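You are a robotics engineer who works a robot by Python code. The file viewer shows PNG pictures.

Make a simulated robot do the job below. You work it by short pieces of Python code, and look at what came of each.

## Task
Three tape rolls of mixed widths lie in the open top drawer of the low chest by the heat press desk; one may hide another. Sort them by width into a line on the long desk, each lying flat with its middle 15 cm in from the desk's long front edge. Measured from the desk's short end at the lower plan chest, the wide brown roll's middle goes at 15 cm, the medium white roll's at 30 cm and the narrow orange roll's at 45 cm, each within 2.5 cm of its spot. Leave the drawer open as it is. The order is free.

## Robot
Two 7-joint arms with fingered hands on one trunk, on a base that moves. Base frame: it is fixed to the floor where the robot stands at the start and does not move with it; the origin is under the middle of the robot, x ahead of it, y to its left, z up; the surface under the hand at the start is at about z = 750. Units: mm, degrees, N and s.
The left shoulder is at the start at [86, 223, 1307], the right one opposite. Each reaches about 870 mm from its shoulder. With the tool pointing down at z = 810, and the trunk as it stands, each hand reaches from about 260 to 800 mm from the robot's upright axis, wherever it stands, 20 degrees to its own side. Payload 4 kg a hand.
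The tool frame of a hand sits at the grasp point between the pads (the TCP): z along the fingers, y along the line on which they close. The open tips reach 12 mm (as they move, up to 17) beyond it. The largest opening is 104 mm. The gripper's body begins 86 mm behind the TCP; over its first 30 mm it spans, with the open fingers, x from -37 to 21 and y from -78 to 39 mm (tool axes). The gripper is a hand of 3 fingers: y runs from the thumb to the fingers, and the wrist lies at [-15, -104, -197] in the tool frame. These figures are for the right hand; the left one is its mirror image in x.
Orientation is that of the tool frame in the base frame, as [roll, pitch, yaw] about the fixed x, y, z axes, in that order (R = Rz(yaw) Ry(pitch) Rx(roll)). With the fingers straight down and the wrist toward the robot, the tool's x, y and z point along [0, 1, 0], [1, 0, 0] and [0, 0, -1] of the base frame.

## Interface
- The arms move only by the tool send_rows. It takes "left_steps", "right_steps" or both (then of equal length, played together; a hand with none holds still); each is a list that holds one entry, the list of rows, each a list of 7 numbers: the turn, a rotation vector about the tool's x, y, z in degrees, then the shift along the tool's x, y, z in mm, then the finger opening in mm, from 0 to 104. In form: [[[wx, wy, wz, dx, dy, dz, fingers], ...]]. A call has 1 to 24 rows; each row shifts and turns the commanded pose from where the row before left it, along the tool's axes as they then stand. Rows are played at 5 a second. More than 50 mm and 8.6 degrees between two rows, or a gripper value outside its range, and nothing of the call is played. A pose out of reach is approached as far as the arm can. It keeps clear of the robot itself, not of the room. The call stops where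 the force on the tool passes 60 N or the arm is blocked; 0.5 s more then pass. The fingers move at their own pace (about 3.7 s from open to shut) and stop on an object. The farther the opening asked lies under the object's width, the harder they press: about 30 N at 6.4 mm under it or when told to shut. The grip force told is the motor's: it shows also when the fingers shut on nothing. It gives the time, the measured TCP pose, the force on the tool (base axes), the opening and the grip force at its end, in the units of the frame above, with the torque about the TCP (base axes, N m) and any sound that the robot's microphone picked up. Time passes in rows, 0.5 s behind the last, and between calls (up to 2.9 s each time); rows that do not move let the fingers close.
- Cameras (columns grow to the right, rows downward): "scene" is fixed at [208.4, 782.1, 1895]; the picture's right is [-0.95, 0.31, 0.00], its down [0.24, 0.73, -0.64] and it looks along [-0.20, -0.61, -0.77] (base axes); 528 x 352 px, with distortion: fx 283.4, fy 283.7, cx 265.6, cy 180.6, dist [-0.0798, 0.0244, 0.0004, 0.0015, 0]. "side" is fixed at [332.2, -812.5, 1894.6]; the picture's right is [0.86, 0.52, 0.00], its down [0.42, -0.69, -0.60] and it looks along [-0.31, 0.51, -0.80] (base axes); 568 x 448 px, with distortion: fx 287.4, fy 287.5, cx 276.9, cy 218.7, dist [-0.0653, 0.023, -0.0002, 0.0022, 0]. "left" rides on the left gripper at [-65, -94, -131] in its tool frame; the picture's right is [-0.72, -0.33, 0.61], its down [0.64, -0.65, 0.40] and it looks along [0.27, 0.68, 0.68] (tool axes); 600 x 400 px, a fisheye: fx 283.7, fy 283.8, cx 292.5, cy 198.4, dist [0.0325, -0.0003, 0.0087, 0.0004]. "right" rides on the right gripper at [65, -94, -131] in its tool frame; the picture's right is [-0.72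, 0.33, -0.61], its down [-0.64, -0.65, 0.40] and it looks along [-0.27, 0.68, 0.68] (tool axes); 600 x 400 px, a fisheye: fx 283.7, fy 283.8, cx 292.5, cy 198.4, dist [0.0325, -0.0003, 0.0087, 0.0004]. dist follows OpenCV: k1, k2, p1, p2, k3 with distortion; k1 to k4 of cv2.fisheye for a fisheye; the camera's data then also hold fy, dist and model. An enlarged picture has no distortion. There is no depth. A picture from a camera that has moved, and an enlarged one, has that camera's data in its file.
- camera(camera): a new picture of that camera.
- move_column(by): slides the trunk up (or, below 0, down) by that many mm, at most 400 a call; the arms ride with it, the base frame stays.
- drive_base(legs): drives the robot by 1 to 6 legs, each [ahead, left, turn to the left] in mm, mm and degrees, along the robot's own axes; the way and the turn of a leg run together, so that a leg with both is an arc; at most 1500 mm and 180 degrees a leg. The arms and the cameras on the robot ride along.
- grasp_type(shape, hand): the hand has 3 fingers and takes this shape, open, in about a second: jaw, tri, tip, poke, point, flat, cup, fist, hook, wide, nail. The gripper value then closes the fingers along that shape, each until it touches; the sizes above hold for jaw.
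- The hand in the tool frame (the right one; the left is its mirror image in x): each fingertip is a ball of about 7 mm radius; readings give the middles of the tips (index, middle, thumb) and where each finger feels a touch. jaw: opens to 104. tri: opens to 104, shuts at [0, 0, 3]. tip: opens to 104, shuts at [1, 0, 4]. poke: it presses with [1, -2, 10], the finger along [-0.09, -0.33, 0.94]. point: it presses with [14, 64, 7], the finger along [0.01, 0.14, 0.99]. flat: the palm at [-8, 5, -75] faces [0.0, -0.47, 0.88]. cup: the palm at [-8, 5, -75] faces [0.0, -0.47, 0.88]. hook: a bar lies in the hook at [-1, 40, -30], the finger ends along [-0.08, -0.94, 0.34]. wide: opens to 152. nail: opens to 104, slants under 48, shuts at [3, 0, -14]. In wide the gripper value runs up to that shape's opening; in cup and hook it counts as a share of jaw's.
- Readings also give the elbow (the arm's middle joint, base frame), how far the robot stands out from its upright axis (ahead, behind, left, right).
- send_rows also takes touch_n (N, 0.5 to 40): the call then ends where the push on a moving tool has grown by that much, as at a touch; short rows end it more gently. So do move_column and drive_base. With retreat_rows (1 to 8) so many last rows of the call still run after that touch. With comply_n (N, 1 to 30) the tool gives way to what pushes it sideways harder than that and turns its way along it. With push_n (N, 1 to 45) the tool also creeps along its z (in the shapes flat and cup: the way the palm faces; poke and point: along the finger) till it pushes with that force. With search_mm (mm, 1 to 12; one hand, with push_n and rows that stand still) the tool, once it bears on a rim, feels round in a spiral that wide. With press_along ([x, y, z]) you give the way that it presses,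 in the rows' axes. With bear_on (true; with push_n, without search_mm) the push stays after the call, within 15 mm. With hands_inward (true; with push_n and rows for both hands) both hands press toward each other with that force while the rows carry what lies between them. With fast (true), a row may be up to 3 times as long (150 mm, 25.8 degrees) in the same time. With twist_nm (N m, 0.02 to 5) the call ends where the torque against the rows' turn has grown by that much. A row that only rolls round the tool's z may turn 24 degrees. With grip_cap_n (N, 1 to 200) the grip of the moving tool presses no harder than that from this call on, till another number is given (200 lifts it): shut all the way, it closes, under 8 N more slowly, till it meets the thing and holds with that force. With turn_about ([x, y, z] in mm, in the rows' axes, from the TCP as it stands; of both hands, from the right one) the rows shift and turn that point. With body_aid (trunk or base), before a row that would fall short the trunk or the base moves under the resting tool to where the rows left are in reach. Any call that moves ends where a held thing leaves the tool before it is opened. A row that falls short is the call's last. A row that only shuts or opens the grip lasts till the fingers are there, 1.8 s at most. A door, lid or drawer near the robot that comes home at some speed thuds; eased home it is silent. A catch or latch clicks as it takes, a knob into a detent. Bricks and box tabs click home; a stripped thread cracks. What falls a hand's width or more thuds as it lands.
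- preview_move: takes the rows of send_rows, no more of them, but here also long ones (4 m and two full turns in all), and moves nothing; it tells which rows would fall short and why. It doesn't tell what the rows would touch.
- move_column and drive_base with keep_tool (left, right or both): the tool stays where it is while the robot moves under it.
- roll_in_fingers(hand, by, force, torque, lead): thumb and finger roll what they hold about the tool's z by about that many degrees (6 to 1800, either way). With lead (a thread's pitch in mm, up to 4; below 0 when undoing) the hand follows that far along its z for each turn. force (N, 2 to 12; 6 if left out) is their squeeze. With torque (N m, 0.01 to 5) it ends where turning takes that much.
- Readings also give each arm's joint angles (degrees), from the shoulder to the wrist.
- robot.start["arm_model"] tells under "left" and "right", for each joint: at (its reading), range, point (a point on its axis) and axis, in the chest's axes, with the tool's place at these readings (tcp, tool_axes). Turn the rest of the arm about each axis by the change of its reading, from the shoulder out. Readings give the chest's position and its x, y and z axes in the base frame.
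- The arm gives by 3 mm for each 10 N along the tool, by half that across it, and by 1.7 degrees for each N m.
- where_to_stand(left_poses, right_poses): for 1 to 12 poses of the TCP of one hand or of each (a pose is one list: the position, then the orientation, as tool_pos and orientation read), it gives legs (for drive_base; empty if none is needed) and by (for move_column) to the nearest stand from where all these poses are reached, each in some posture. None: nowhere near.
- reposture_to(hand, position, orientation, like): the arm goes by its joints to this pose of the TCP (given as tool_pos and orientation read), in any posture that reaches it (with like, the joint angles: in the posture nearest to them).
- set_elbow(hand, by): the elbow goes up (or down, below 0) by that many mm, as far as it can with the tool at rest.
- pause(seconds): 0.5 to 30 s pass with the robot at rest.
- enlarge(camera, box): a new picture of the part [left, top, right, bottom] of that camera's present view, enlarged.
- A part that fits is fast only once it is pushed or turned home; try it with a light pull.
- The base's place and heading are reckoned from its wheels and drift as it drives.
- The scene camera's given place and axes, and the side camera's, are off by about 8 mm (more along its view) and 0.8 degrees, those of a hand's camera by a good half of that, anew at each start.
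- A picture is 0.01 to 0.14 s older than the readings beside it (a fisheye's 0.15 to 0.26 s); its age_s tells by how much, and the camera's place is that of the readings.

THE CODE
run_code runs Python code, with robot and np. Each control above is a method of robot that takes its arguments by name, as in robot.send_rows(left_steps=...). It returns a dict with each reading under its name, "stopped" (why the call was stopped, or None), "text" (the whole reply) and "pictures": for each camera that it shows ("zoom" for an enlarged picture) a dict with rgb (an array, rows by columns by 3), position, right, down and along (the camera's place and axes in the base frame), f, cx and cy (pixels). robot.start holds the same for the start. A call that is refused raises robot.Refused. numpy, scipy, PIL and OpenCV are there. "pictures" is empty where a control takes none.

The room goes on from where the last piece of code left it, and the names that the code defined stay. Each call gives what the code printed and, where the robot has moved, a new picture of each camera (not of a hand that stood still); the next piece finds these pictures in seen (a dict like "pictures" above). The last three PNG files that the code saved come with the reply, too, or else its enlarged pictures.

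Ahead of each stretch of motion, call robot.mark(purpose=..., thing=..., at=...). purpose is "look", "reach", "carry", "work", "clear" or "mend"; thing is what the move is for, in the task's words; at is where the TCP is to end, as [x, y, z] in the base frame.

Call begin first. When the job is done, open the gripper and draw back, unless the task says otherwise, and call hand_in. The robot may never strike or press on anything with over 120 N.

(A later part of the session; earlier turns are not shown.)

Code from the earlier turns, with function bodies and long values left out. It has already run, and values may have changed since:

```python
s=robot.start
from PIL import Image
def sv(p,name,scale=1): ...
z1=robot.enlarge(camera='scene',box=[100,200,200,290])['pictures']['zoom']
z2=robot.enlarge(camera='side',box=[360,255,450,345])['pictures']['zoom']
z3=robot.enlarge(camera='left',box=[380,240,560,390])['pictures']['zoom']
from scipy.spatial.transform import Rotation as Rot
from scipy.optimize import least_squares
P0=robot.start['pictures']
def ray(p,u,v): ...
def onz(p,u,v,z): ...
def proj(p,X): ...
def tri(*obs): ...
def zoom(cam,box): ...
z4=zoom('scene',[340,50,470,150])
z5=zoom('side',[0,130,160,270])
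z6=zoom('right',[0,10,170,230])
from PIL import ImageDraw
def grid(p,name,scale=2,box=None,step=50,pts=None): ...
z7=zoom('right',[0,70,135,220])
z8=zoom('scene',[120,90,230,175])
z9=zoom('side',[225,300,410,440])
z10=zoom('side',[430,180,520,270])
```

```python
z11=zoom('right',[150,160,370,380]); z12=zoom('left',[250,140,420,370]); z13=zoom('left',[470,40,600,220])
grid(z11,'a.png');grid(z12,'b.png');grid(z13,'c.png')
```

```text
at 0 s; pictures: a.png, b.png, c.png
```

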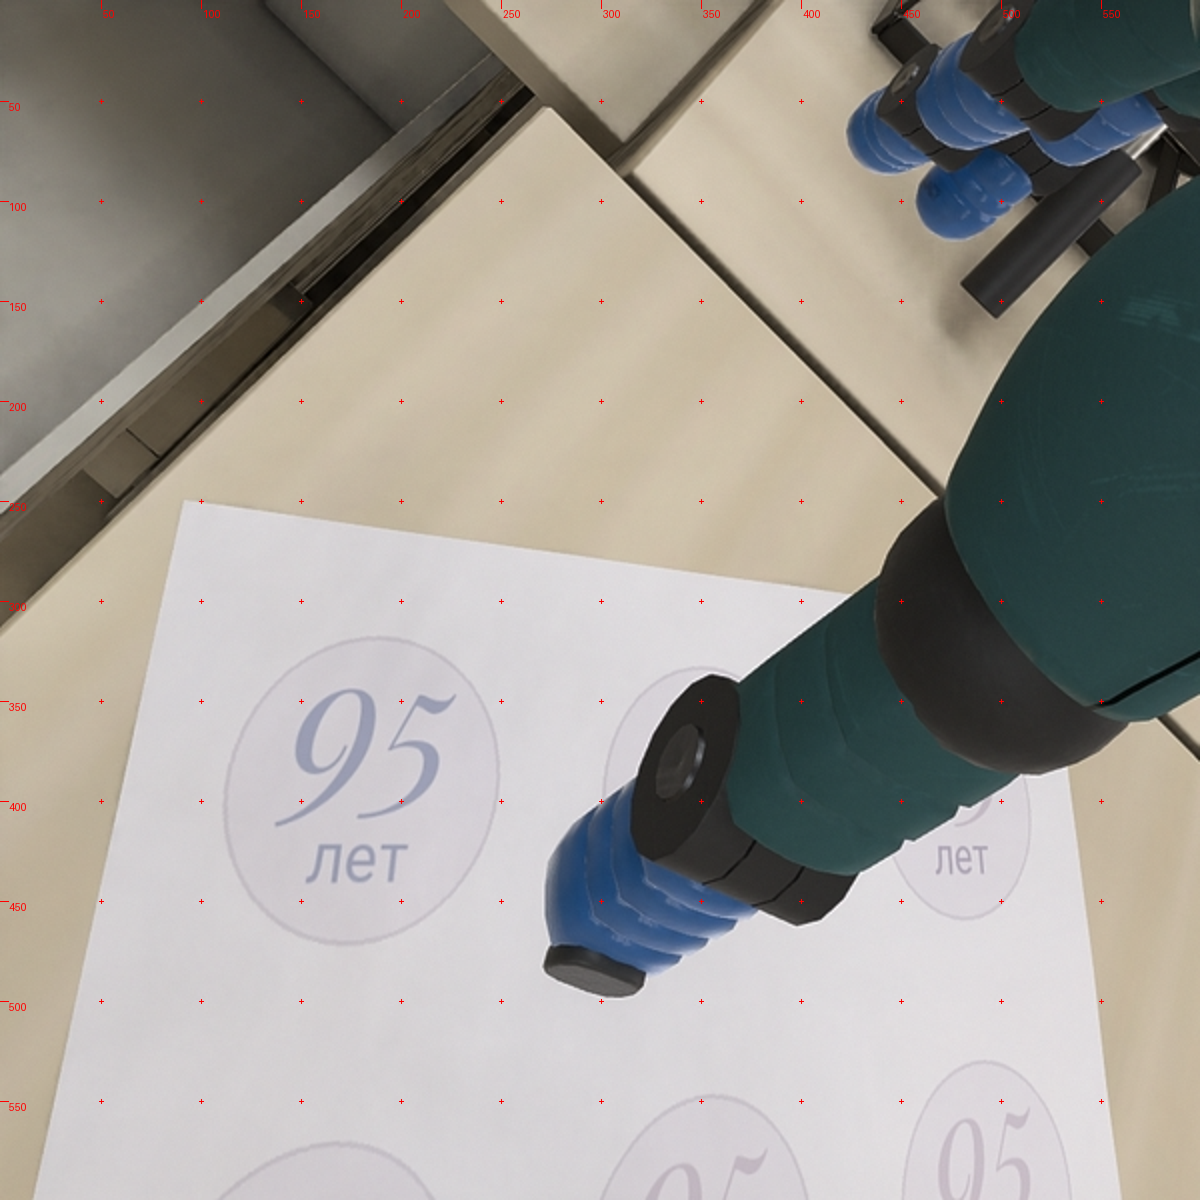

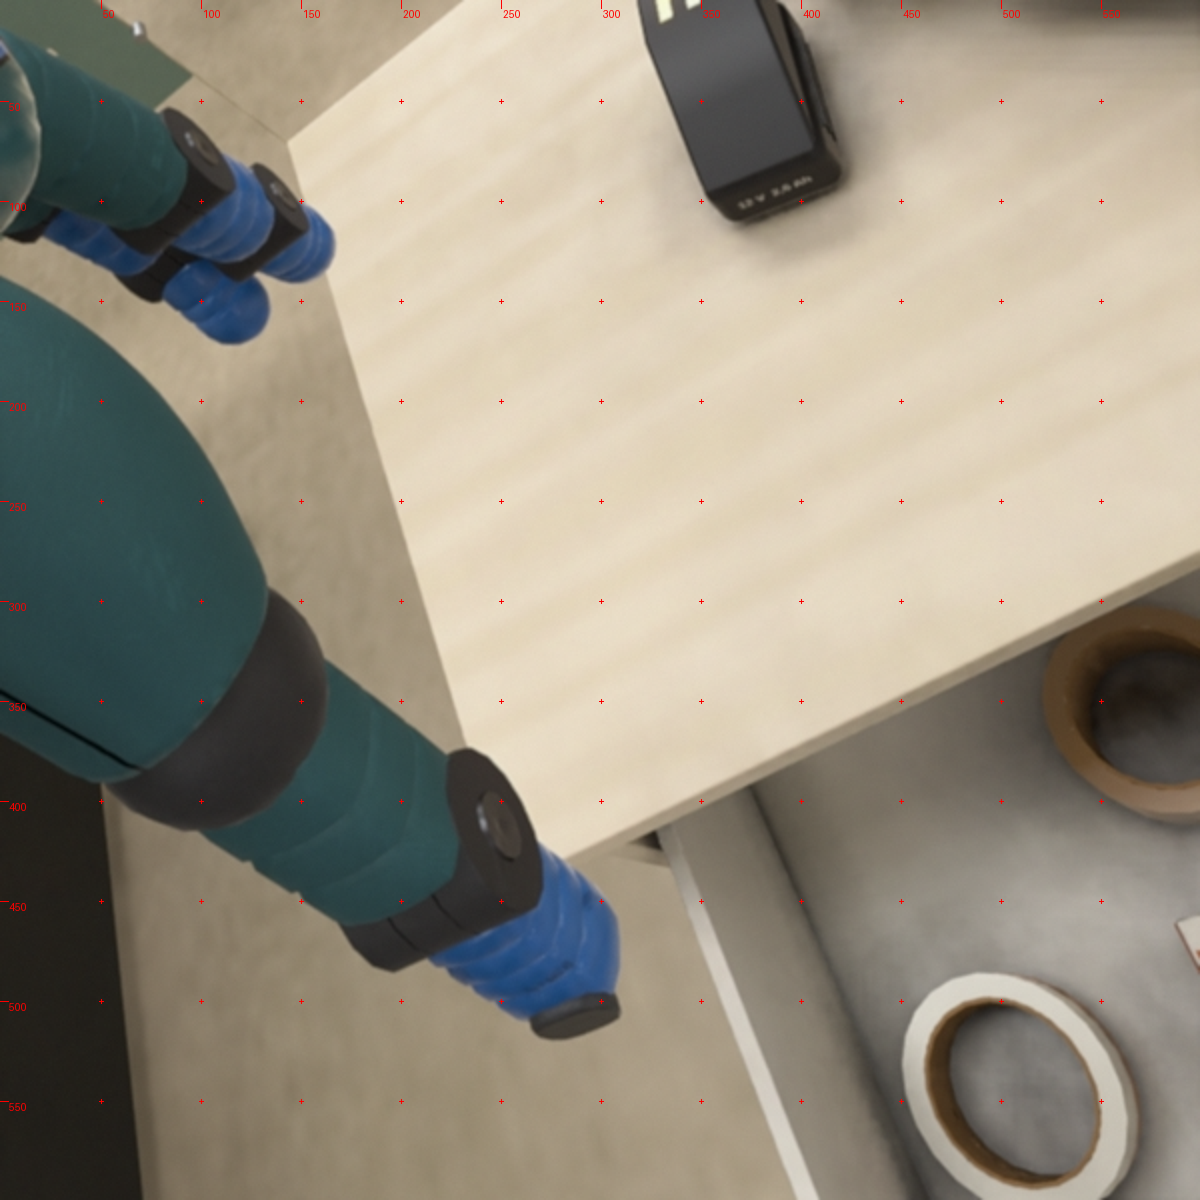

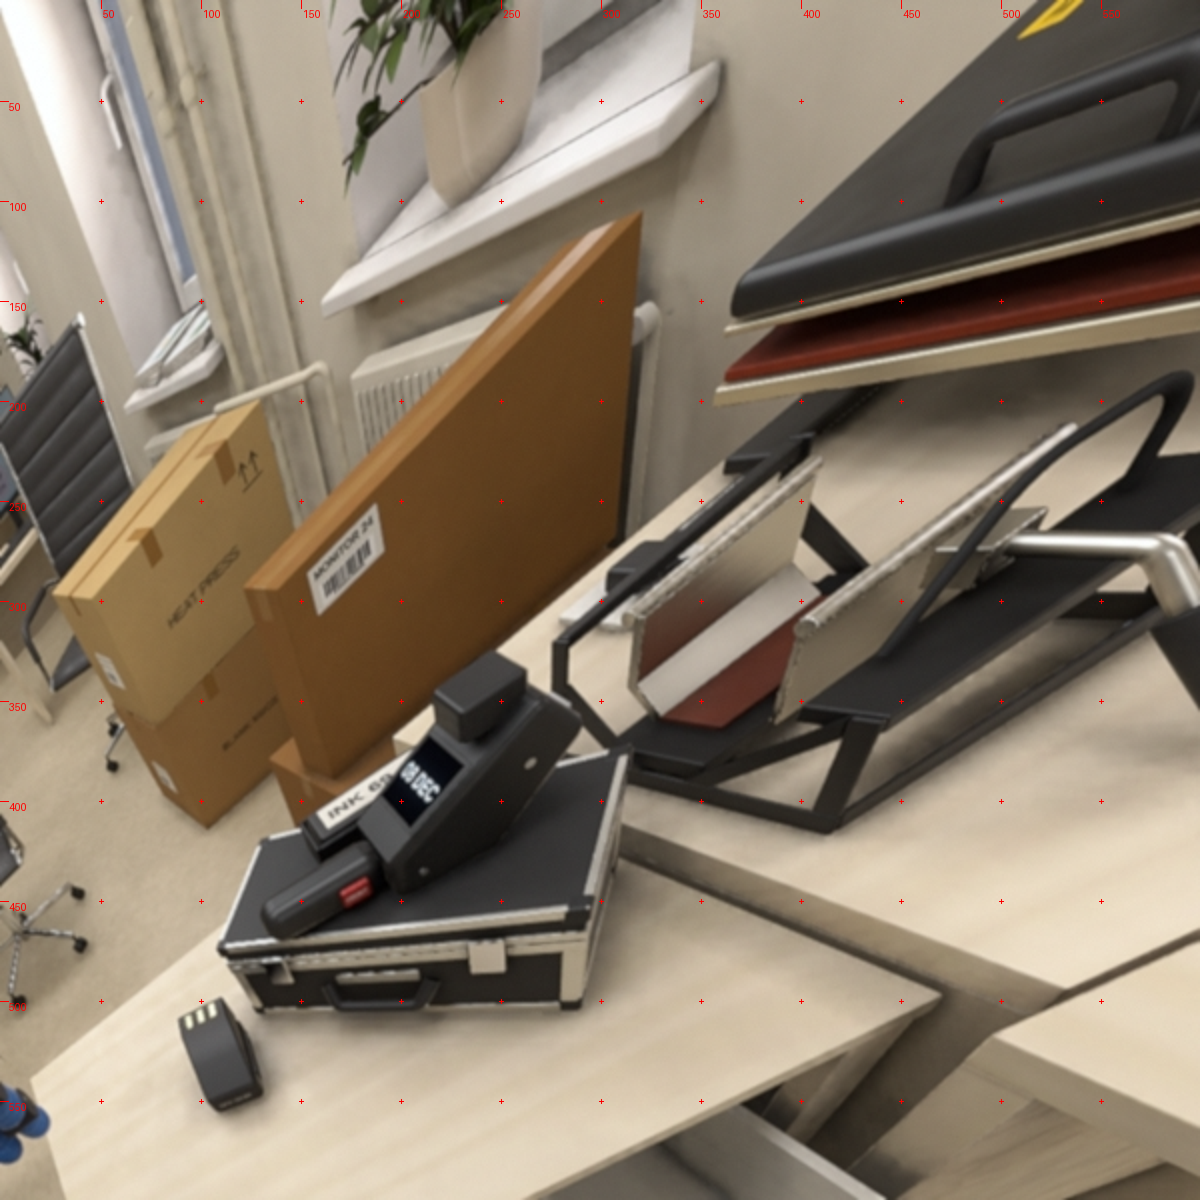

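```python
def h(X,Y,oy=0): return (X/2-0.25,Y/2-0.25+oy)
OBS=[] # name, cam, pic, uv
def add(cam,p,oy=0,**k):
    for n,(X,Y) in k.items(): OBS.append((n,cam,p,h(X,Y,oy)))
add('scene',z1,oTL=(524,376),oTR=(539,273),oBR=(651,264),oBL=(640,364),gTL=(504,235),chc=(242,577))
add('side',z2,oTL=(589,422),oTR=(512,536),oBR=(374,433),oBL=(454,326),gTL=(529,638),gTR=(443,820),gBL=(334,517),chc=(1075,22))
add('left',z3,80,oTL=(308,312),oTR=(451,274),oBR=(549,434),oBL=(387,466),gTL=(489,197),gTR=(688,112),gBR=(892,311),gBL=(651,394))
add('right',z7,oTL=(682,505),oTR=(823,652),oBR=(588,716),oBL=(423,550),gTL=(967,703),gTR=(1151,865),gBR=(935,996),gBL=(711,815))
add('scene',z8,pA=(424,587),pB=(211,381),pC=(675,140),rth=(451,309),rix=(256,353),c1=(455,506))
add('side',z9,pA=(791,231),pB=(834,815),pC=(54,732),pD=(136,175),dk2=(1045,400),c1=(701,313),hp=(1029,459))
add('right',z11,pA=(184,500),dk2=(549,107),c1=(362,790),hp=(634,172))
add('left',z13,dk2=(994,1036))
add('scene',z4,dk1=(679,523),qA=(327,265),qB=(136,267),dk3=(273,66))
add('side',z5,dk1=(779,193),qA=(364,558),qB=(442,715))
add('side',z10,lth=(375,468),lix=(756,632))
add('right',z6,chc=(388,428))
def Rof(o): return Rot.from_euler('xyz',o,degrees=True).as_matrix()
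def tips(r,hand): return np.array(r[hand+'_tool_pos'])+np.array(r[hand+'_fingertips'])@Rof(r[hand+'_orientation']).T
tr=tips(s,'right');tl=tips(s,'left')
KNOWN={'rth':tr[2],'rix':tr[0],'lth':tl[2],'lix':tl[0]}
cams=['scene','side','left','right']
def corr(p,c):
    B=np.stack([p['right'],p['down'],p['along']],1).astype(float)
    U,_,Vt=np.linalg.svd(B);B=U@Vt
    B2=B@Rot.from_rotvec(np.radians(c[:3])).as_matrix()
    q=dict(p);q['position']=np.array(p['position'])+B@c[3:];q['right'],q['down'],q['along']=B2.T
    return q
names=sorted({o[0] for o in OBS})
X0={}
for n in names:
    ob=[(o[2],)+o[3] for o in OBS if o[0]==n]
    X0[n]=KNOWN[n] if n in KNOWN else (tri(*ob)[0] if len(ob)>1 else onz(*ob[0],750))
desk=['pA','pB','pC','pD','c1','dk1','dk2','dk3','qA','qB']
def res(x):
    C={c:x[6*i:6*i+6] for i,c in enumerate(cams)};zd=x[24]
    X={n:x[25+3*i:28+3*i] for i,n in enumerate(names)}
    r=[]
    for n,c,p,uv in OBS: r+=list((proj(corr(p,C[c]),X[n])[0]-uv)/0.7)
    for c in cams:
        k=1 if c in('scene','side') else .55
        r+=list(C[c][:3]/(0.6*k))+list(C[c][3:]/(np.array([6,6,10])*k))
    for n in KNOWN: r+=list((X[n]-KNOWN[n])/2.)
    for n in desk: r.append((X[n][2]-zd)/.5)
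    r.append((zd-750)/5)
    for g in('o','g'):
        zz=[X[g+k][2] for k in('TL','TR','BR','BL')];r+=list((zz-np.mean(zz))/.5)
    return np.array(r)
x0=np.concatenate([np.zeros(24),[750]]+[X0[n] for n in names])
sol=least_squares(res,x0);x=sol.x
CC={c:x[6*i:6*i+6] for i,c in enumerate(cams)}
XX={n:x[25+3*i:28+3*i] for i,n in enumerate(names)}
np.set_printoptions(precision=2,suppress=True,linewidth=160)
print(sol.cost,x[24]);print(CC)
for n in names: print(n,XX[n])
rr=sol.fun[:2*len(OBS)].reshape(-1,2)*.7
print([(o[0],o[1],e.round(1).tolist()) for o,e in zip(OBS,rr) if np.linalg.norm(e)>1])
print(np.linalg.norm(XX['pA']-XX['pB']),np.linalg.norm(XX['pB']-XX['pC']),np.linalg.norm(XX['qA']-XX['qB']))
```

```text
24.065751695911846 751.9790992840332
{'scene': array([ -0.89,   0.6 ,   0.13,  -1.01,   1.04, -11.87]), 'side': array([ 0.23, -0.87,  0.51,  0.66, -1.02, 10.75]), 'left': array([  0.05,   0.19,  -0.46,   0.24,  -3.75, -10.41]), 'right': array([ 0.18, -0.32,  0.06, -3.66, -0.72,  2.95])}
c1 [ 386.42 -488.78  751.93]
chc [690.63 167.85 720.4 ]
dk1 [-1247.9   -213.37   751.85]
dk2 [ 582.08 -427.39  751.92]
dk3 [-1356.51 -1096.72   751.98]
gBL [ 494.33 -140.22  507.95]
gBR [ 484.57 -243.24  508.07]
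gTL [ 596.39 -150.18  508.1 ]
gTR [ 586.45 -253.78  507.95]
hp [ 583.74 -462.8   752.63]
lix [ 670.64  -34.11 1095.74]
lth [ 550.9   -28.02 1095.71]
oBL [513.36 -12.77 512.63]
oBR [497.33 -90.06 512.52]
oTL [589.25 -28.74 512.65]
oTR [ 573.3  -106.27  512.78]
pA [ 416.93 -415.49  752.24]
pB [ 546.62 -680.16  751.86]
pC [ 171.7  -866.26  751.97]
pD [  40.12 -600.88  751.98]
qA [-1173.51  -694.26   751.99]
qB [-973.03 -754.43  752.09]
rix [ 462.47 -454.98  941.73]
rth [ 342.92 -460.37  941.94]
[('c1', 'scene', [1.1, 0.0])]
294.7416538293186 418.5702649968026 209.31418832413058
at 0 s; pictures: none, as the robot has not moved
```

```python
def C_(p,c): return corr(p,CC[c])
Z1,Z2,Z3,Z7=C_(z1,'scene'),C_(z2,'side'),C_(z3,'left'),C_(z7,'right')
def fitc(sets,x0,fix={}):
    R=[ray(p,*h(X,Y,oy)) for p,oy,pts in sets for X,Y in pts]
    def f(x):
        r=[np.linalg.norm((o+d*(x[2]-o[2])/d[2])[:2]-x[:2])-x[3] for o,d in R]
        return np.array(r+[(x[k]-v)*10 for k,v in fix.items()])
    so=least_squares(f,x0);return so.x,round(float(so.fun.std()),2)
W=fitc([(Z7,0,[(126,305),(150,268),(200,247),(270,240),(350,249),(430,275),(490,312),(525,350),(536,385),(520,412),(470,434),(400,443),(320,436),(240,414),(175,375),(135,332)]),
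(Z2,0,[(503,222),(515,190),(545,167),(580,162),(625,173),(665,205),(686,245),(688,280),(668,312),(620,327),(570,315),(525,280)]),
(Z1,0,[(501,525),(520,487),(555,458),(595,447),(630,462),(648,500)]),
(Z3,80,[(101,415),(115,370),(160,350),(215,370),(255,415),(270,470),(255,515),(210,533),(160,517),(118,470)])],[560,70,520,50]);print('white',W)
Wi=fitc([(Z7,0,[(186,305),(215,275),(290,265),(380,282),(460,325),(489,370),(460,405),(390,417),(300,404),(220,362)]),(Z2,0,[(528,225),(545,190),(585,182),(640,208),(666,260),(650,297),(615,305),(560,283)])],[560,70,520,38],{2:W[0][2]});print('white in',Wi)
B=fitc([(Z7,0,[(830,490),(860,455),(920,445),(990,456),(1050,490),(1083,540),(1070,587),(1020,608),(950,606),(880,575),(840,530)]),
(Z1,0,[(335,362),(350,322),(385,292),(425,281),(462,295),(476,325),(460,368),(425,396),(385,405),(350,393)]),
(Z2,0,[(615,565),(630,520),(680,498),(740,508),(790,550),(740,692),(690,679),(640,635)])],[670,-80,520,50]);print('brown',B)
Bi=fitc([(Z7,0,[(866,505),(890,472),(935,464),(1000,480),(1045,515),(1056,550),(1030,583),(985,590),(920,575),(878,540)]),(Z1,0,[(354,357),(375,315),(420,296),(450,308),(456,332),(435,372),(392,389),(362,380)])],[670,-80,520,38],{2:B[0][2]});print('brown in',Bi)
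Bb=fitc([(Z7,0,[(840,600),(880,640),(940,663),(1000,667),(1050,654),(1075,625)]),(Z1,0,[(380,426),(415,433),(455,422),(485,394),(497,360)]),(Z2,0,[(583,605),(600,660),(645,703),(700,720),(740,716)])],B[0],{0:B[0][0],1:B[0][1],3:B[0][3]});print('brown bottom',Bb)
Wb=fitc([(Z7,0,[(195,422),(260,458),(340,481),(420,488),(490,478),(535,452),(547,425)]),(Z2,0,[(490,245),(505,290),(550,332),(600,347),(640,341)])],W[0],{0:W[0][0],1:W[0][1],3:W[0][3]});print('white bottom',Wb)
Ob=fitc([(Z7,0,[(205,440),(270,475),(350,499),(430,507),(500,495),(545,468),(556,440)]),(Z2,0,[(486,262),(503,303),(548,343),(600,356),(630,351)])],W[0],{2:Bb[0][2]});print('orange bottom',Ob)
print('box bottom', tri((Z7,*h(828,712)),(Z2,*h(485,567))), tri((Z7,*h(604,780)),(Z2,*h(349,465))))
# drawer walls
print('inner corner floor near', onz(Z3,*h(275,867,80),Bb[0][2]), 'wall foot',onz(Z3,*h(8,255,80),Bb[0][2]),onz(Z2,*h(910,350),Bb[0][2]),onz(Z2,*h(400,55),Bb[0][2]),'back corner',onz(Z7,*h(828,214),Bb[0][2]))
for zz in (600,620,640,660,680):
    print(zz,'wall top inner',onz(Z1,*h(270,606),zz)[:2],onz(Z1,*h(820,502),zz)[:2],onz(Z2,*h(604,0),zz)[:2],onz(Z2,*h(975,207),zz)[:2],onz(Z3,*h(218,968,80),zz)[:2])
print('chest edge',onz(Z1,*h(322,0),720.4),onz(Z2,*h(680,880),720.4),onz(C_(z13,'left'),*h(941,994),720.4),onz(C_(z11,'right'),*h(622,142),720.4))
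print('front top', tri((Z1,*h(840,477)),(C_(P0['side'],'side'),389.5,226)))
```

```text
white (array([566.62,  80.04, 500.02,  47.87]), 0.77)
white in (array([566.42,  80.35, 500.02,  35.58]), 0.67)
brown (array([667.13, -81.97, 511.61,  47.7 ]), 0.6)
brown in (array([667.22, -82.07, 511.61,  35.74]), 0.7)
brown bottom (array([667.14, -82.02, 463.47,  47.71]), 0.74)
white bottom (array([566.63,  80.04, 474.56,  47.88]), 0.49)
orange bottom (array([567.93,  81.25, 463.47,  48.89]), 0.48)
box bottom (array([ 574.7, -104.8,  463.5]), [0.4, 0.4]) (array([498. , -86.4, 459.4]), [0.3, 0.3])
inner corner floor near [388.73 170.51 463.47] wall foot [715.92 130.82 463.47] [734.04 127.45 463.47] [443.07 162.29 463.47] back corner [799.38 121.45 463.47]
600 wall top inner [722.51 129.09] [395.71 169.26] [513.83 156.21] [705.98 132.3 ] [389.37 169.38]
620 wall top inner [714.68 139.23] [392.89 178.78] [510.96 141.25] [700.12 117.71] [393.22 160.97]
640 wall top inner [706.85 149.37] [390.07 188.3 ] [508.09 126.3 ] [694.26 103.13] [397.07 152.55]
660 wall top inner [699.01 159.5 ] [387.25 197.82] [505.21 111.34] [688.4   88.54] [400.91 144.13]
680 wall top inner [691.18 169.64] [384.43 207.35] [502.34  96.38] [682.54  73.95] [404.76 135.72]
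chest edge [ 643.36 -229.47  720.4 ] [ 633.18 -313.25  720.4 ] [ 618.57 -461.73  720.4 ] [ 618.89 -459.63  720.4 ]
front top (array([366.3, 201.5, 692.2]), [3.0, 3.0])
at 0 s; pictures: none, as the robot has not moved
```

```python
TH=np.radians(-6.67); U=np.array([np.cos(TH),np.sin(TH),0]); V=np.array([-np.sin(TH),np.cos(TH),0]); Zv=np.array([0,0,1.])
def uv(X): return np.array([X@U,X@V,X[2]])
SC,SD=C_(P0['scene'],'scene'),C_(P0['side'],'side')
print('dk1',uv(XX['dk1']),'dk2',uv(XX['dk2']),'dk3',uv(XX['dk3']))
print('printer foot',[uv(onz(SD,*p,0)) for p in [(152,116),(200,150),(258,187),(345,200),(378,165)]])
print('wheels',[uv(onz(SC,*p,50)) for p in [(229,298),(300,272),(216,241)]])
print('desk leg',uv(onz(SC,389,192,0)))
wc=np.array([566.6,80.1,491]); bc=np.array([667.1,-82,500])
pl=wc+42*U; pr=bc-42*U
yaw=90-6.67
print(robot.where_to_stand(left_poses=[list(pl)+[180,0,yaw],list(pl-[0,0,15])+[180,0,yaw]],right_poses=[list(pr)+[180,0,yaw]])['text'])
print(robot.where_to_stand(left_poses=[list(wc-42*U)+[180,0,yaw]])['text'])
za=zoom('scene',[180,150,528,352]); zb=zoom('side',[110,10,440,300]); zc=zoom('scene',[180,170,330,320])
```

```text
dk1 [-1214.67  -356.87   751.85] dk2 [ 627.78 -356.89  751.92] dk3 [-1219.94 -1246.86   751.98]
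printer foot [array([-2567.47,   631.74,     0.  ]), array([-1640.49,   548.77,     0.  ]), array([-831.27,  511.42,    0.  ]), array([-134.33,  846.92,    0.  ]), array([-103.23, 1423.08,   -0.  ])]
wheels [array([223.52, 235.07,  50.  ]), array([-266.99,  161.82,   50.  ]), array([ 262.08, -182.69,   50.  ])]
desk leg [-1215.73  -364.08     0.  ]
legs: [[75.0, 0.0, 0.0]]
by: -300.0
legs: []
by: -300.0
at 0 s; pictures: scene, side, 017_zoom.png, 018_zoom.png, 019_zoom.png
```

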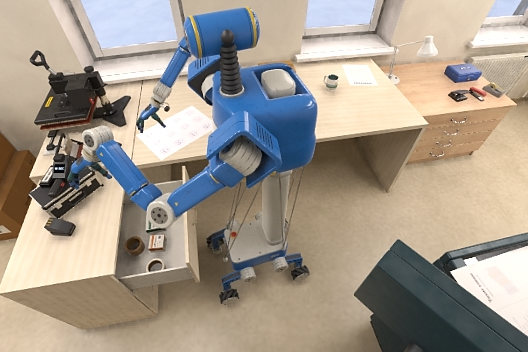

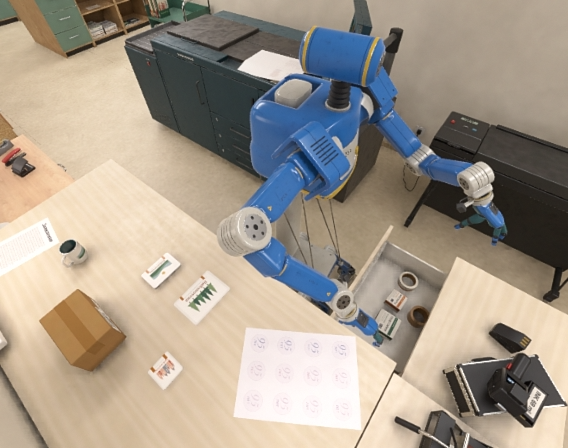

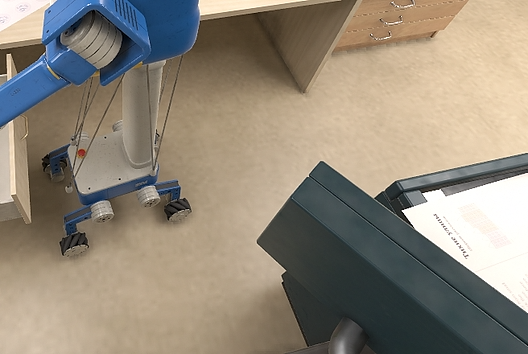

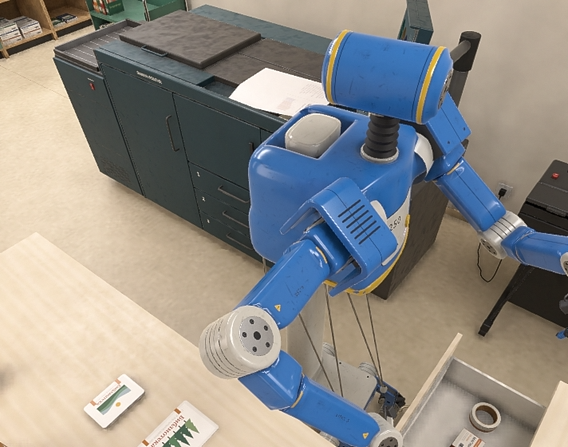

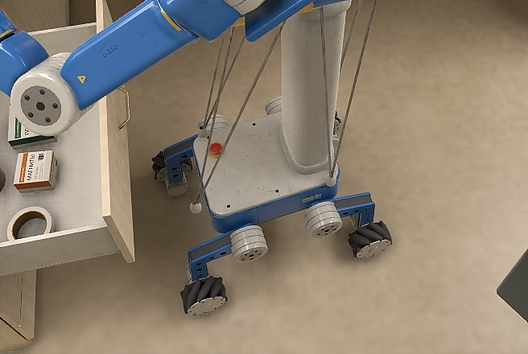

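```python
ZB,ZA=C_(zb,'side'),C_(za,'scene')
print('printer foot',[uv(onz(ZB,*p,0)) for p in [(100,172),(140,193),(200,228),(262,263),(388,298)]])
print('printer corner', uv(onz(ZA,282,283,0)), [uv(onz(ZA,*p,z)) for p in [(257,241),(322,161)] for z in(1200,1400)])
print('printer top', [uv(onz(ZB,*p,z)) for p in [(95,45),(240,108)] for z in(900,1000)])
AM=s['arm_model']
def fk(hand,q):
    m=AM[hand];R=np.eye(3);t=np.zeros(3);pts=[]
    for i in range(7):
        p=np.array(m['point'][i]);a=np.array(m['axis'][i]);a=a/np.linalg.norm(a)
        pts.append(R@p+t)
        Ri=Rot.from_rotvec(a*np.radians(q[i]-m['at'][i])).as_matrix()
        t=t+R@(p-Ri@p);R=R@Ri
    return R@np.array(m['tcp'])+t,R@np.array(m['tool_axes']).T,np.array(pts)
def ik(hand,pos,Rt,chest,q0=None,w=0.02):
    m=AM[hand];q0=np.array(m['at'] if q0 is None else q0,float);lo,hi=np.array(m['range']).T
    def f(q):
        p,R,_=fk(hand,q)
        return np.r_[p+chest-pos,3*np.degrees(Rot.from_matrix(R@Rt.T).as_rotvec()),w*(q-q0)]
    so=least_squares(f,np.clip(q0,lo+3.1,hi-3.1),bounds=(lo+3,hi-3))
    return so.x,np.linalg.norm(so.fun[:6]),fk(hand,so.x)[2][3]+chest,fk(hand,so.x)[2][5]+chest
def Rd(yaw,lean=0): # fingers down; lean>0 tips the fingers forward (toward tool y)
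    return Rof([180,0,yaw])@Rot.from_rotvec([-np.radians(lean),0,0]).as_matrix()
for dz in(-250,-300,-350,-400):
    ch=np.array([2.2,-2,1298+dz])
    for nm,hand,p,yw in[('L far','left',wc+42*U,yaw),('L near','left',wc-42*U,yaw),('R near','right',pr,yaw),('R near95','right',bc-42*Rd(95)[:,1],95)]:
        print(dz,nm,*ik(hand,p,Rd(yw),ch))
print(robot.where_to_stand(right_poses=[list(pr)+[180,0,yaw]])['text'])
print(robot.where_to_stand(left_poses=[list(pl)+[180,0,yaw]])['text'])
```

```text
printer foot [array([-2515.89,   599.21,     0.  ]), array([-2062.6 ,   611.09,     0.  ]), array([-1438.14,   601.51,     0.  ]), array([-894.43,  600.8 ,    0.  ]), array([-130.57,  822.67,    0.  ])]
printer corner [-622.42  550.9     0.  ] [array([-142.32,  645.49, 1200.  ]), array([ -68.08,  691.99, 1400.  ]), array([-323.34,  532.63, 1200.  ]), array([-197.62,  611.22, 1400.  ])]
printer top [array([-2183.59,   720.61,   900.  ]), array([-1919.65,   570.3 ,  1000.  ]), array([-1005.44,   666.41,   900.  ]), array([-860.92,  521.6 , 1000.  ])]
-250 L far [ 27.86  14.23 -40.7   64.36   5.86 -46.96  40.67] 0.011661677571634532 [248.6  270.14 781.48] [506.4  102.39 688.23]
-250 L near [ 16.24  21.39 -44.7   84.54   0.24 -53.5   47.18] 0.012055199146490605 [185.97 316.44 761.62] [422.99 112.14 688.23]
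-250 R near [ 32.33  12.71 -43.97  60.57   0.66 -53.33  58.74] 0.026616021592010333 [ 269.05 -256.04  794.26] [519.83 -80.03 697.24]
-250 R near95 [ 32.15  17.09 -45.38  62.47   9.86 -46.5   45.36] 0.02332673336066966 [ 269.11 -279.72  798.43] [ 522.46 -109.86  697.23]
-300 L far [ 27.43  17.21 -39.14  75.26   8.08 -55.82  39.26] 0.009585163333600889 [247.57 287.28 734.27] [506.4  102.39 688.22]
-300 L near [ 16.55  23.82 -42.94  94.08   3.19 -61.62  45.32] 0.010905391923295116 [188.13 329.67 716.98] [422.98 112.14 688.23]
-300 R near [ 33.08  17.19 -44.61  71.75   4.67 -61.95  58.15] 0.02379301490362885 [ 273.85 -279.49  751.94] [519.83 -80.03 697.23]
-300 R near95 [ 33.02  21.75 -45.77  73.43  13.16 -54.8   46.06] 0.021182243974654826 [ 273.57 -303.74  758.42] [ 522.47 -109.86  697.23]
-350 L far [ 28.    19.12 -37.03  83.86  10.2  -63.97  37.94] 0.008344034611364357 [251.27 297.85 689.34] [506.4  102.38 688.22]
-350 L near [ 17.53  25.25 -40.57 102.08   5.97 -69.55  43.56] 0.01000538843606169 [194.19 337.32 672.41] [422.98 112.14 688.23]
-350 R near [ 35.14  20.97 -44.83  80.43   8.72 -69.47  58.18] 0.023060546051651802 [ 283.89 -297.53  714.82] [519.83 -80.02 697.23]
-350 R near95 [ 35.05  25.66 -45.7   81.99  16.74 -62.02  46.89] 0.020850832844902984 [ 282.57 -322.17  722.81] [ 522.47 -109.86  697.23]
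-400 L far [ 29.43  20.24 -34.54  90.72  12.28 -71.71  36.7 ] 0.007373972780774454 [259.1  303.34 646.23] [506.4  102.38 688.22]
-400 L near [ 19.25  25.79 -37.73 108.75   8.7  -77.46  41.91] 0.009150176396526407 [204.4  339.95 628.03] [422.98 112.14 688.22]
-400 R near [ 38.21  24.28 -44.74  87.29  13.03 -76.2   58.62] 0.02314334119012739 [ 297.53 -311.62  682.1 ] [519.83 -80.02 697.23]
-400 R near95 [ 37.98  29.05 -45.31  88.79  20.7  -68.48  47.83] 0.021240025601915402 [ 294.69 -336.48  690.89] [ 522.47 -109.86  697.22]
legs: [[75.0, 0.0, 0.0]]
by: -300.0
legs: []
by: -400.0
at 0 s; pictures: scene, side
```

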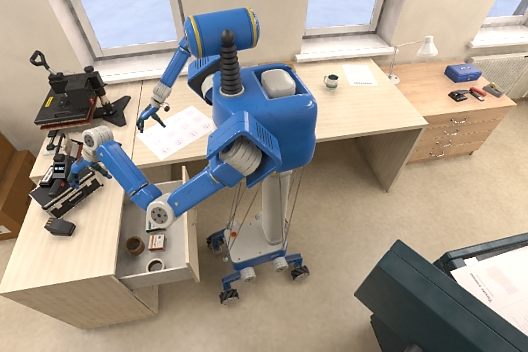

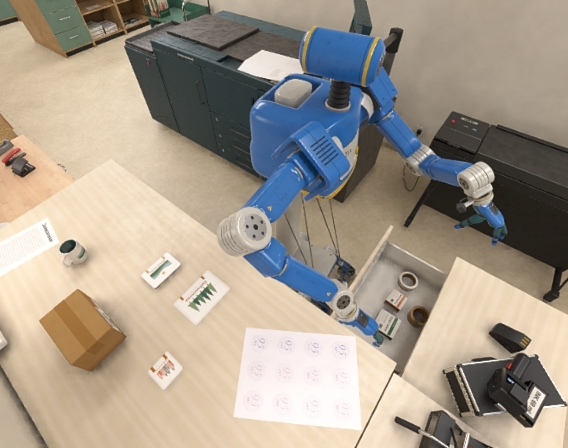

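```python
print('front corners',tri((Z1,*h(840,477)),(ZB,457,333)),tri((Z1,*h(814,482)),(ZB,463,336)))
BOX={'front':([338,-335,440],[360,245,695]),'chest':([705,-390,695],[1200,248,721]),'desk':([-1215,-1247,715],[628,-357,752]),'wall':([360,213,440],[820,226,600])}
def dbox(P,b):
    Q=np.stack([P@U,P@V,P[:,2]],1);lo,hi=map(np.array,b)
    return np.linalg.norm(np.maximum(0,np.maximum(lo-Q,Q-hi)),axis=1).min()
def clear(hand,q,ch):
    p,R,pts=fk(hand,q);pts=pts+ch;t=np.linspace(0,1,40)[:,None]
    P=np.vstack([pts[1]+(pts[3]-pts[1])*t,pts[3]+(pts[5]-pts[3])*t])
    return {k:int(dbox(P,b)) for k,b in BOX.items()}
def ik2(hand,pos,Rt,chest,q2,q0):
    m=AM[hand];lo,hi=np.array(m['range']).T
    def f(q):
        p,R,_=fk(hand,q)
        return np.r_[p+chest-pos,3*np.degrees(Rot.from_matrix(R@Rt.T).as_rotvec()),.3*(q[1]-q2)]
    so=least_squares(f,q0,bounds=(lo+3,hi-3));return so.x,round(np.linalg.norm(so.fun[:6]),1)
for dz in(-180,-220,-260):
    ch=np.array([2.2,-2,1298+dz])
    for nm,hand,p,yw in[('L far','left',wc+42*U-[0,0,15],yaw),('L near','left',wc-42*U-[0,0,15],yaw),('R near','right',pr,yaw)]:
        q=np.array([30,15,-40,60,0,-50,45.])
        for q2 in(0,15,30,45):
            q,e=ik2(hand,p,Rd(yw),ch,q2,q)
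            print(dz,nm,q.round(0),e,(fk(hand,q)[2][3]+ch).round(0),clear(hand,q,ch))
```

```text
front corners (array([366.4, 203.1, 695.4]), [2.5, 2.5]) (array([384.5, 201.1, 694.8]), [0.7, 0.7])
-180 L far [ 31.   0. -24.  33.  -6. -26.  32.] 0.0 [259. 195. 856.] {'front': 58, 'chest': 215, 'desk': 519, 'wall': 90}
-180 L far [ 47.  11. -90.  34.  19. -24.  80.] 0.2 [314. 225. 900.] {'front': 82, 'chest': 215, 'desk': 519, 'wall': 90}
-180 L far [ 47.  11. -90.  35.  19. -24.  80.] 0.8 [314. 227. 900.] {'front': 82, 'chest': 215, 'desk': 519, 'wall': 90}
-180 L far [ 47.  11. -90.  35.  18. -24.  81.] 1.4 [314. 229. 900.] {'front': 82, 'chest': 216, 'desk': 520, 'wall': 90}
-180 L near [  9.  -0. -19.  63. -11. -35.  23.] 0.0 [148. 213. 807.] {'front': 2, 'chest': 298, 'desk': 519, 'wall': 90}
-180 L near [ 18.  15. -47.  63.  -6. -38.  52.] 0.0 [195. 280. 826.] {'front': 6, 'chest': 298, 'desk': 519, 'wall': 90}
-180 L near [ 40.  24. -90.  64.   3. -39.  94.] 0.1 [292. 307. 893.] {'front': 26, 'chest': 298, 'desk': 519, 'wall': 90}
-180 L near [ 40.  25. -90.  64.   3. -39.  94.] 0.5 [292. 307. 893.] {'front': 26, 'chest': 298, 'desk': 519, 'wall': 89}
-180 R near [ 33.   0. -28.  35. -14. -36.  55.] 0.0 [ 268. -191.  864.] {'front': 96, 'chest': 179, 'desk': 227, 'wall': 251}
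-180 R near [ 50.  10. -90.  36.  22. -35.  90.] 0.2 [ 325. -218.  913.] {'front': 129, 'chest': 179, 'desk': 238, 'wall': 251}
-180 R near [ 50.  11. -90.  37.  22. -35.  90.] 0.8 [ 325. -220.  913.] {'front': 129, 'chest': 179, 'desk': 237, 'wall': 252}
-180 R near [ 50.  11. -90.  37.  21. -35.  90.] 1.4 [ 326. -222.  913.] {'front': 129, 'chest': 180, 'desk': 236, 'wall': 253}
-220 L far [ 24.   0. -18.  51.  -6. -37.  23.] 0.0 [228. 204. 797.] {'front': 31, 'chest': 215, 'desk': 519, 'wall': 90}
-220 L far [ 35.  15. -56.  52.   9. -37.  54.] 0.0 [277. 264. 830.] {'front': 51, 'chest': 215, 'desk': 519, 'wall': 90}
-220 L far [ 49.  20. -90.  52.  19. -33.  82.] 0.3 [330. 271. 882.] {'front': 80, 'chest': 215, 'desk': 519, 'wall': 90}
-220 L far [ 49.  20. -90.  52.  19. -33.  82.] 0.7 [330. 272. 882.] {'front': 80, 'chest': 215, 'desk': 519, 'wall': 89}
-220 L near [  6.   0. -18.  74.  -9. -43.  19.] 0.0 [132. 214. 763.] {'front': 0, 'chest': 298, 'desk': 519, 'wall': 90}
-220 L near [ 14.  15. -40.  74.  -4. -45.  43.] 0.0 [173. 285. 779.] {'front': 0, 'chest': 298, 'desk': 519, 'wall': 90}
-220 L near [ 43.  30. -90.  75.   6. -45.  92.] 0.0 [302. 332. 874.] {'front': 25, 'chest': 298, 'desk': 519, 'wall': 90}
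-220 L near [ 43.  30. -90.  75.   6. -45.  92.] 0.3 [302. 332. 875.] {'front': 25, 'chest': 298, 'desk': 519, 'wall': 89}
-220 R near [ 27.   0. -21.  52. -14. -46.  44.] 0.0 [ 242. -200.  806.] {'front': 65, 'chest': 179, 'desk': 194, 'wall': 251}
-220 R near [ 39.  15. -61.  52.   8. -47.  72.] 0.0 [ 297. -257.  847.] {'front': 100, 'chest': 179, 'desk': 166, 'wall': 251}
-220 R near [ 53.  19. -90.  53.  22. -43.  92.] 0.3 [ 341. -260.  896.] {'front': 131, 'chest': 179, 'desk': 199, 'wall': 252}
-220 R near [ 53.  19. -90.  53.  22. -43.  92.] 0.8 [ 341. -260.  896.] {'front': 131, 'chest': 179, 'desk': 199, 'wall': 252}
-260 L far [ 21.   0. -16.  63.  -5. -46.  19.] 0.0 [212. 208. 749.] {'front': 11, 'chest': 215, 'desk': 519, 'wall': 90}
-260 L far [ 29.  15. -43.  63.   7. -46.  43.] 0.0 [253. 273. 775.] {'front': 25, 'chest': 215, 'desk': 519, 'wall': 90}
-260 L far [ 53.  26. -90.  64.  21. -39.  83.] 0.1 [341. 299. 866.] {'front': 78, 'chest': 215, 'desk': 519, 'wall': 90}
-260 L far [ 52.  26. -90.  64.  21. -39.  83.] 0.5 [341. 300. 866.] {'front': 78, 'chest': 215, 'desk': 519, 'wall': 89}
-260 L near [  4.   0. -18.  83.  -8. -51.  16.] 0.0 [122. 215. 721.] {'front': 0, 'chest': 298, 'desk': 519, 'wall': 90}
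-260 L near [ 11.  15. -36.  83.  -3. -52.  37.] 0.0 [161. 288. 736.] {'front': 0, 'chest': 298, 'desk': 519, 'wall': 88}
-260 L near [ 28.  30. -63.  84.   5. -52.  66.] 0.0 [240. 349. 792.] {'front': 4, 'chest': 298, 'desk': 519, 'wall': 89}
-260 L near [ 46.  35. -90.  84.   9. -50.  91.] 0.2 [312. 352. 857.] {'front': 24, 'chest': 298, 'desk': 519, 'wall': 90}
-260 R near [ 24.   0. -19.  63. -13. -53.  39.] 0.0 [ 229. -203.  758.] {'front': 38, 'chest': 179, 'desk': 181, 'wall': 251}
-260 R near [ 34.  15. -47.  63.   3. -55.  61.] 0.0 [ 275. -266.  790.] {'front': 66, 'chest': 179, 'desk': 130, 'wall': 251}
-260 R near [ 56.  24. -90.  64.  25. -49.  92.] 0.1 [ 353. -285.  880.] {'front': 131, 'chest': 179, 'desk': 171, 'wall': 251}
-260 R near [ 56.  25. -90.  64.  25. -49.  92.] 0.5 [ 353. -286.  880.] {'front': 131, 'chest': 179, 'desk': 171, 'wall': 252}
at 0 s; pictures: none, as the robot has not moved
```

```python
for dz in(-120,-150,-180):
    ch=np.array([102.2,-2,1298+dz])
    for nm,hand,p,yw in[('L far','left',wc+42*U-[0,0,15],yaw),('R near','right',pr,yaw)]:
        q=np.array([30,15,-40,60,0,-50,45.])
        for q2 in(0,10,20):
            q,e=ik2(hand,p,Rd(yw),ch,q2,q)
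            print(dz,nm,q.round(0),e,(fk(hand,q)[2][3]+ch).round(0),clear(hand,q,ch))
ZC=C_(zc,'scene')
print('rod foot',tri((ZC,196,208),(ZB,383,388)), 'handle',onz(Z1,*h(897,120),620),onz(Z1,*h(897,120),570))
from scipy.interpolate import CubicSpline
from scipy.spatial.transform import Slerp
last=dict(s)
def pose(hand): return np.array(last[hand+'_tool_pos'],float),Rof(last[hand+'_orientation'])
def bez(ctrl,n=400):
    from scipy.interpolate import BSpline
    c=np.array(ctrl,float);k=min(2,len(c)-1)
    kn=np.r_[[0]*k,np.linspace(0,1,len(c)-k+1),[1]*k]
    return BSpline(kn,c,k)(np.linspace(0,1,n))
def prof(n,a=0.3,b=0.35):
    t=(np.arange(n)+.5)/n
    v=np.minimum(1,np.minimum(t/a if a else 1,(1-t)/b if b else 1));c=np.cumsum(v);return c/c[-1]
def mkrows(hand,ctrl,R1,g,n,rot_end=1.0,a=.3,b=.35):
    p,R=pose(hand);P=bez([p]+list(ctrl));L=np.r_[0,np.cumsum(np.linalg.norm(np.diff(P,axis=0),axis=1))]
    if R1 is None:R1=R
    sl=Slerp([0,1],Rot.from_matrix([R,R1]));rows=[]
    for i,f in enumerate(prof(n,a,b)):
        pn=np.array([np.interp(f*L[-1],L,P[:,k]) for k in range(3)]);Rn=sl(min(1,f/rot_end)).as_matrix()
        rows.append([float(v) for v in np.r_[np.degrees(Rot.from_matrix(R.T@Rn).as_rotvec()),R.T@(pn-p),g[i] if hasattr(g,'__len__') else g]]);p,R=pn,Rn
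    return rows
def upd(r,show=True):
    last.update({k:v for k,v in r.items() if k!='pictures'})
    if show: print(r['text'])
    return r
rl=mkrows('left',[[510,75,950]],Rd(yaw),44,10); rr_=mkrows('right',[[470,-210,1000]],Rd(yaw),40,10)
print(robot.preview_move(left_steps=[rl],right_steps=[rr_])['text'])
```

```text
-120 L far [ 15.   0. -27.  43. -21. -23.  43.] 0.0 [280. 206. 876.] {'front': 68, 'chest': 215, 'desk': 519, 'wall': 90}
-120 L far [ 24.  10. -59.  44. -14. -28.  73.] 0.0 [320. 245. 893.] {'front': 81, 'chest': 214, 'desk': 519, 'wall': 90}
-120 L far [ 36.  14. -90.  44.  -6. -30.  99.] 0.2 [367. 252. 921.] {'front': 99, 'chest': 215, 'desk': 519, 'wall': 90}
-120 R near [ 16.   0. -30.  47. -28. -35.  62.] 0.0 [ 286. -204.  879.] {'front': 107, 'chest': 179, 'desk': 226, 'wall': 251}
-120 R near [ 26.  10. -60.  48. -13. -40.  83.] 0.0 [ 330. -243.  898.] {'front': 127, 'chest': 179, 'desk': 212, 'wall': 251}
-120 R near [ 39.  14. -90.  48.   2. -42. 105.] 0.2 [ 381. -250.  932.] {'front': 148, 'chest': 179, 'desk': 231, 'wall': 251}
-150 L far [ 10.   0. -23.  56. -16. -30.  31.] 0.0 [252. 211. 838.] {'front': 50, 'chest': 215, 'desk': 519, 'wall': 90}
-150 L far [ 16.  10. -44.  56. -12. -33.  53.] 0.0 [284. 255. 848.] {'front': 60, 'chest': 215, 'desk': 519, 'wall': 90}
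-150 L far [ 37.  20. -90.  57.  -2. -37.  97.] 0.0 [377. 284. 905.] {'front': 98, 'chest': 214, 'desk': 519, 'wall': 90}
-150 R near [ 12.   0. -26.  58. -25. -41.  52.] 0.0 [ 263. -208.  841.] {'front': 87, 'chest': 179, 'desk': 201, 'wall': 251}
-150 R near [ 19.  10. -47.  59. -15. -45.  69.] 0.0 [ 298. -252.  855.] {'front': 104, 'chest': 179, 'desk': 174, 'wall': 251}
-150 R near [ 40.  19. -90.  59.   4. -48. 103.] 0.0 [ 391. -278.  916.] {'front': 150, 'chest': 179, 'desk': 205, 'wall': 251}
-180 L far [  6.   0. -21.  66. -13. -37.  25.] 0.0 [234. 213. 804.] {'front': 35, 'chest': 215, 'desk': 519, 'wall': 90}
-180 L far [ 12.  10. -38.  66. -10. -39.  44.] 0.0 [262. 259. 812.] {'front': 42, 'chest': 215, 'desk': 519, 'wall': 90}
-180 L far [ 23.  20. -61.  66.  -5. -41.  68.] 0.0 [316. 300. 840.] {'front': 63, 'chest': 214, 'desk': 519, 'wall': 90}
-180 R near [  9.   0. -25.  67. -23. -46.  46.] 0.0 [ 247. -210.  807.] {'front': 67, 'chest': 179, 'desk': 185, 'wall': 251}
-180 R near [ 15.  10. -41.  68. -15. -50.  61.] 0.0 [ 280. -256.  818.] {'front': 82, 'chest': 179, 'desk': 150, 'wall': 251}
-180 R near [ 27.  20. -65.  68.  -4. -53.  82.] 0.0 [ 339. -296.  852.] {'front': 118, 'chest': 179, 'desk': 143, 'wall': 251}
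rod foot (array([207.3,  81.6, 345.6]), [2.1, 2.1]) handle [300.2  -81.91 620.  ] [ 303.64 -115.87  570.  ]
every row is in reach
left fingertips at the last pose, as now bent (base frame): [[565.0, 62.0, 949.0], [568.0, 79.0, 948.0], [450.0, 81.0, 950.0]]
right fingertips at the last pose, as now bent (base frame): [[526.0, -210.0, 998.0], [525.0, -227.0, 997.0], [409.0, -202.0, 999.0]]
at 0 s; pictures: scene, side
```

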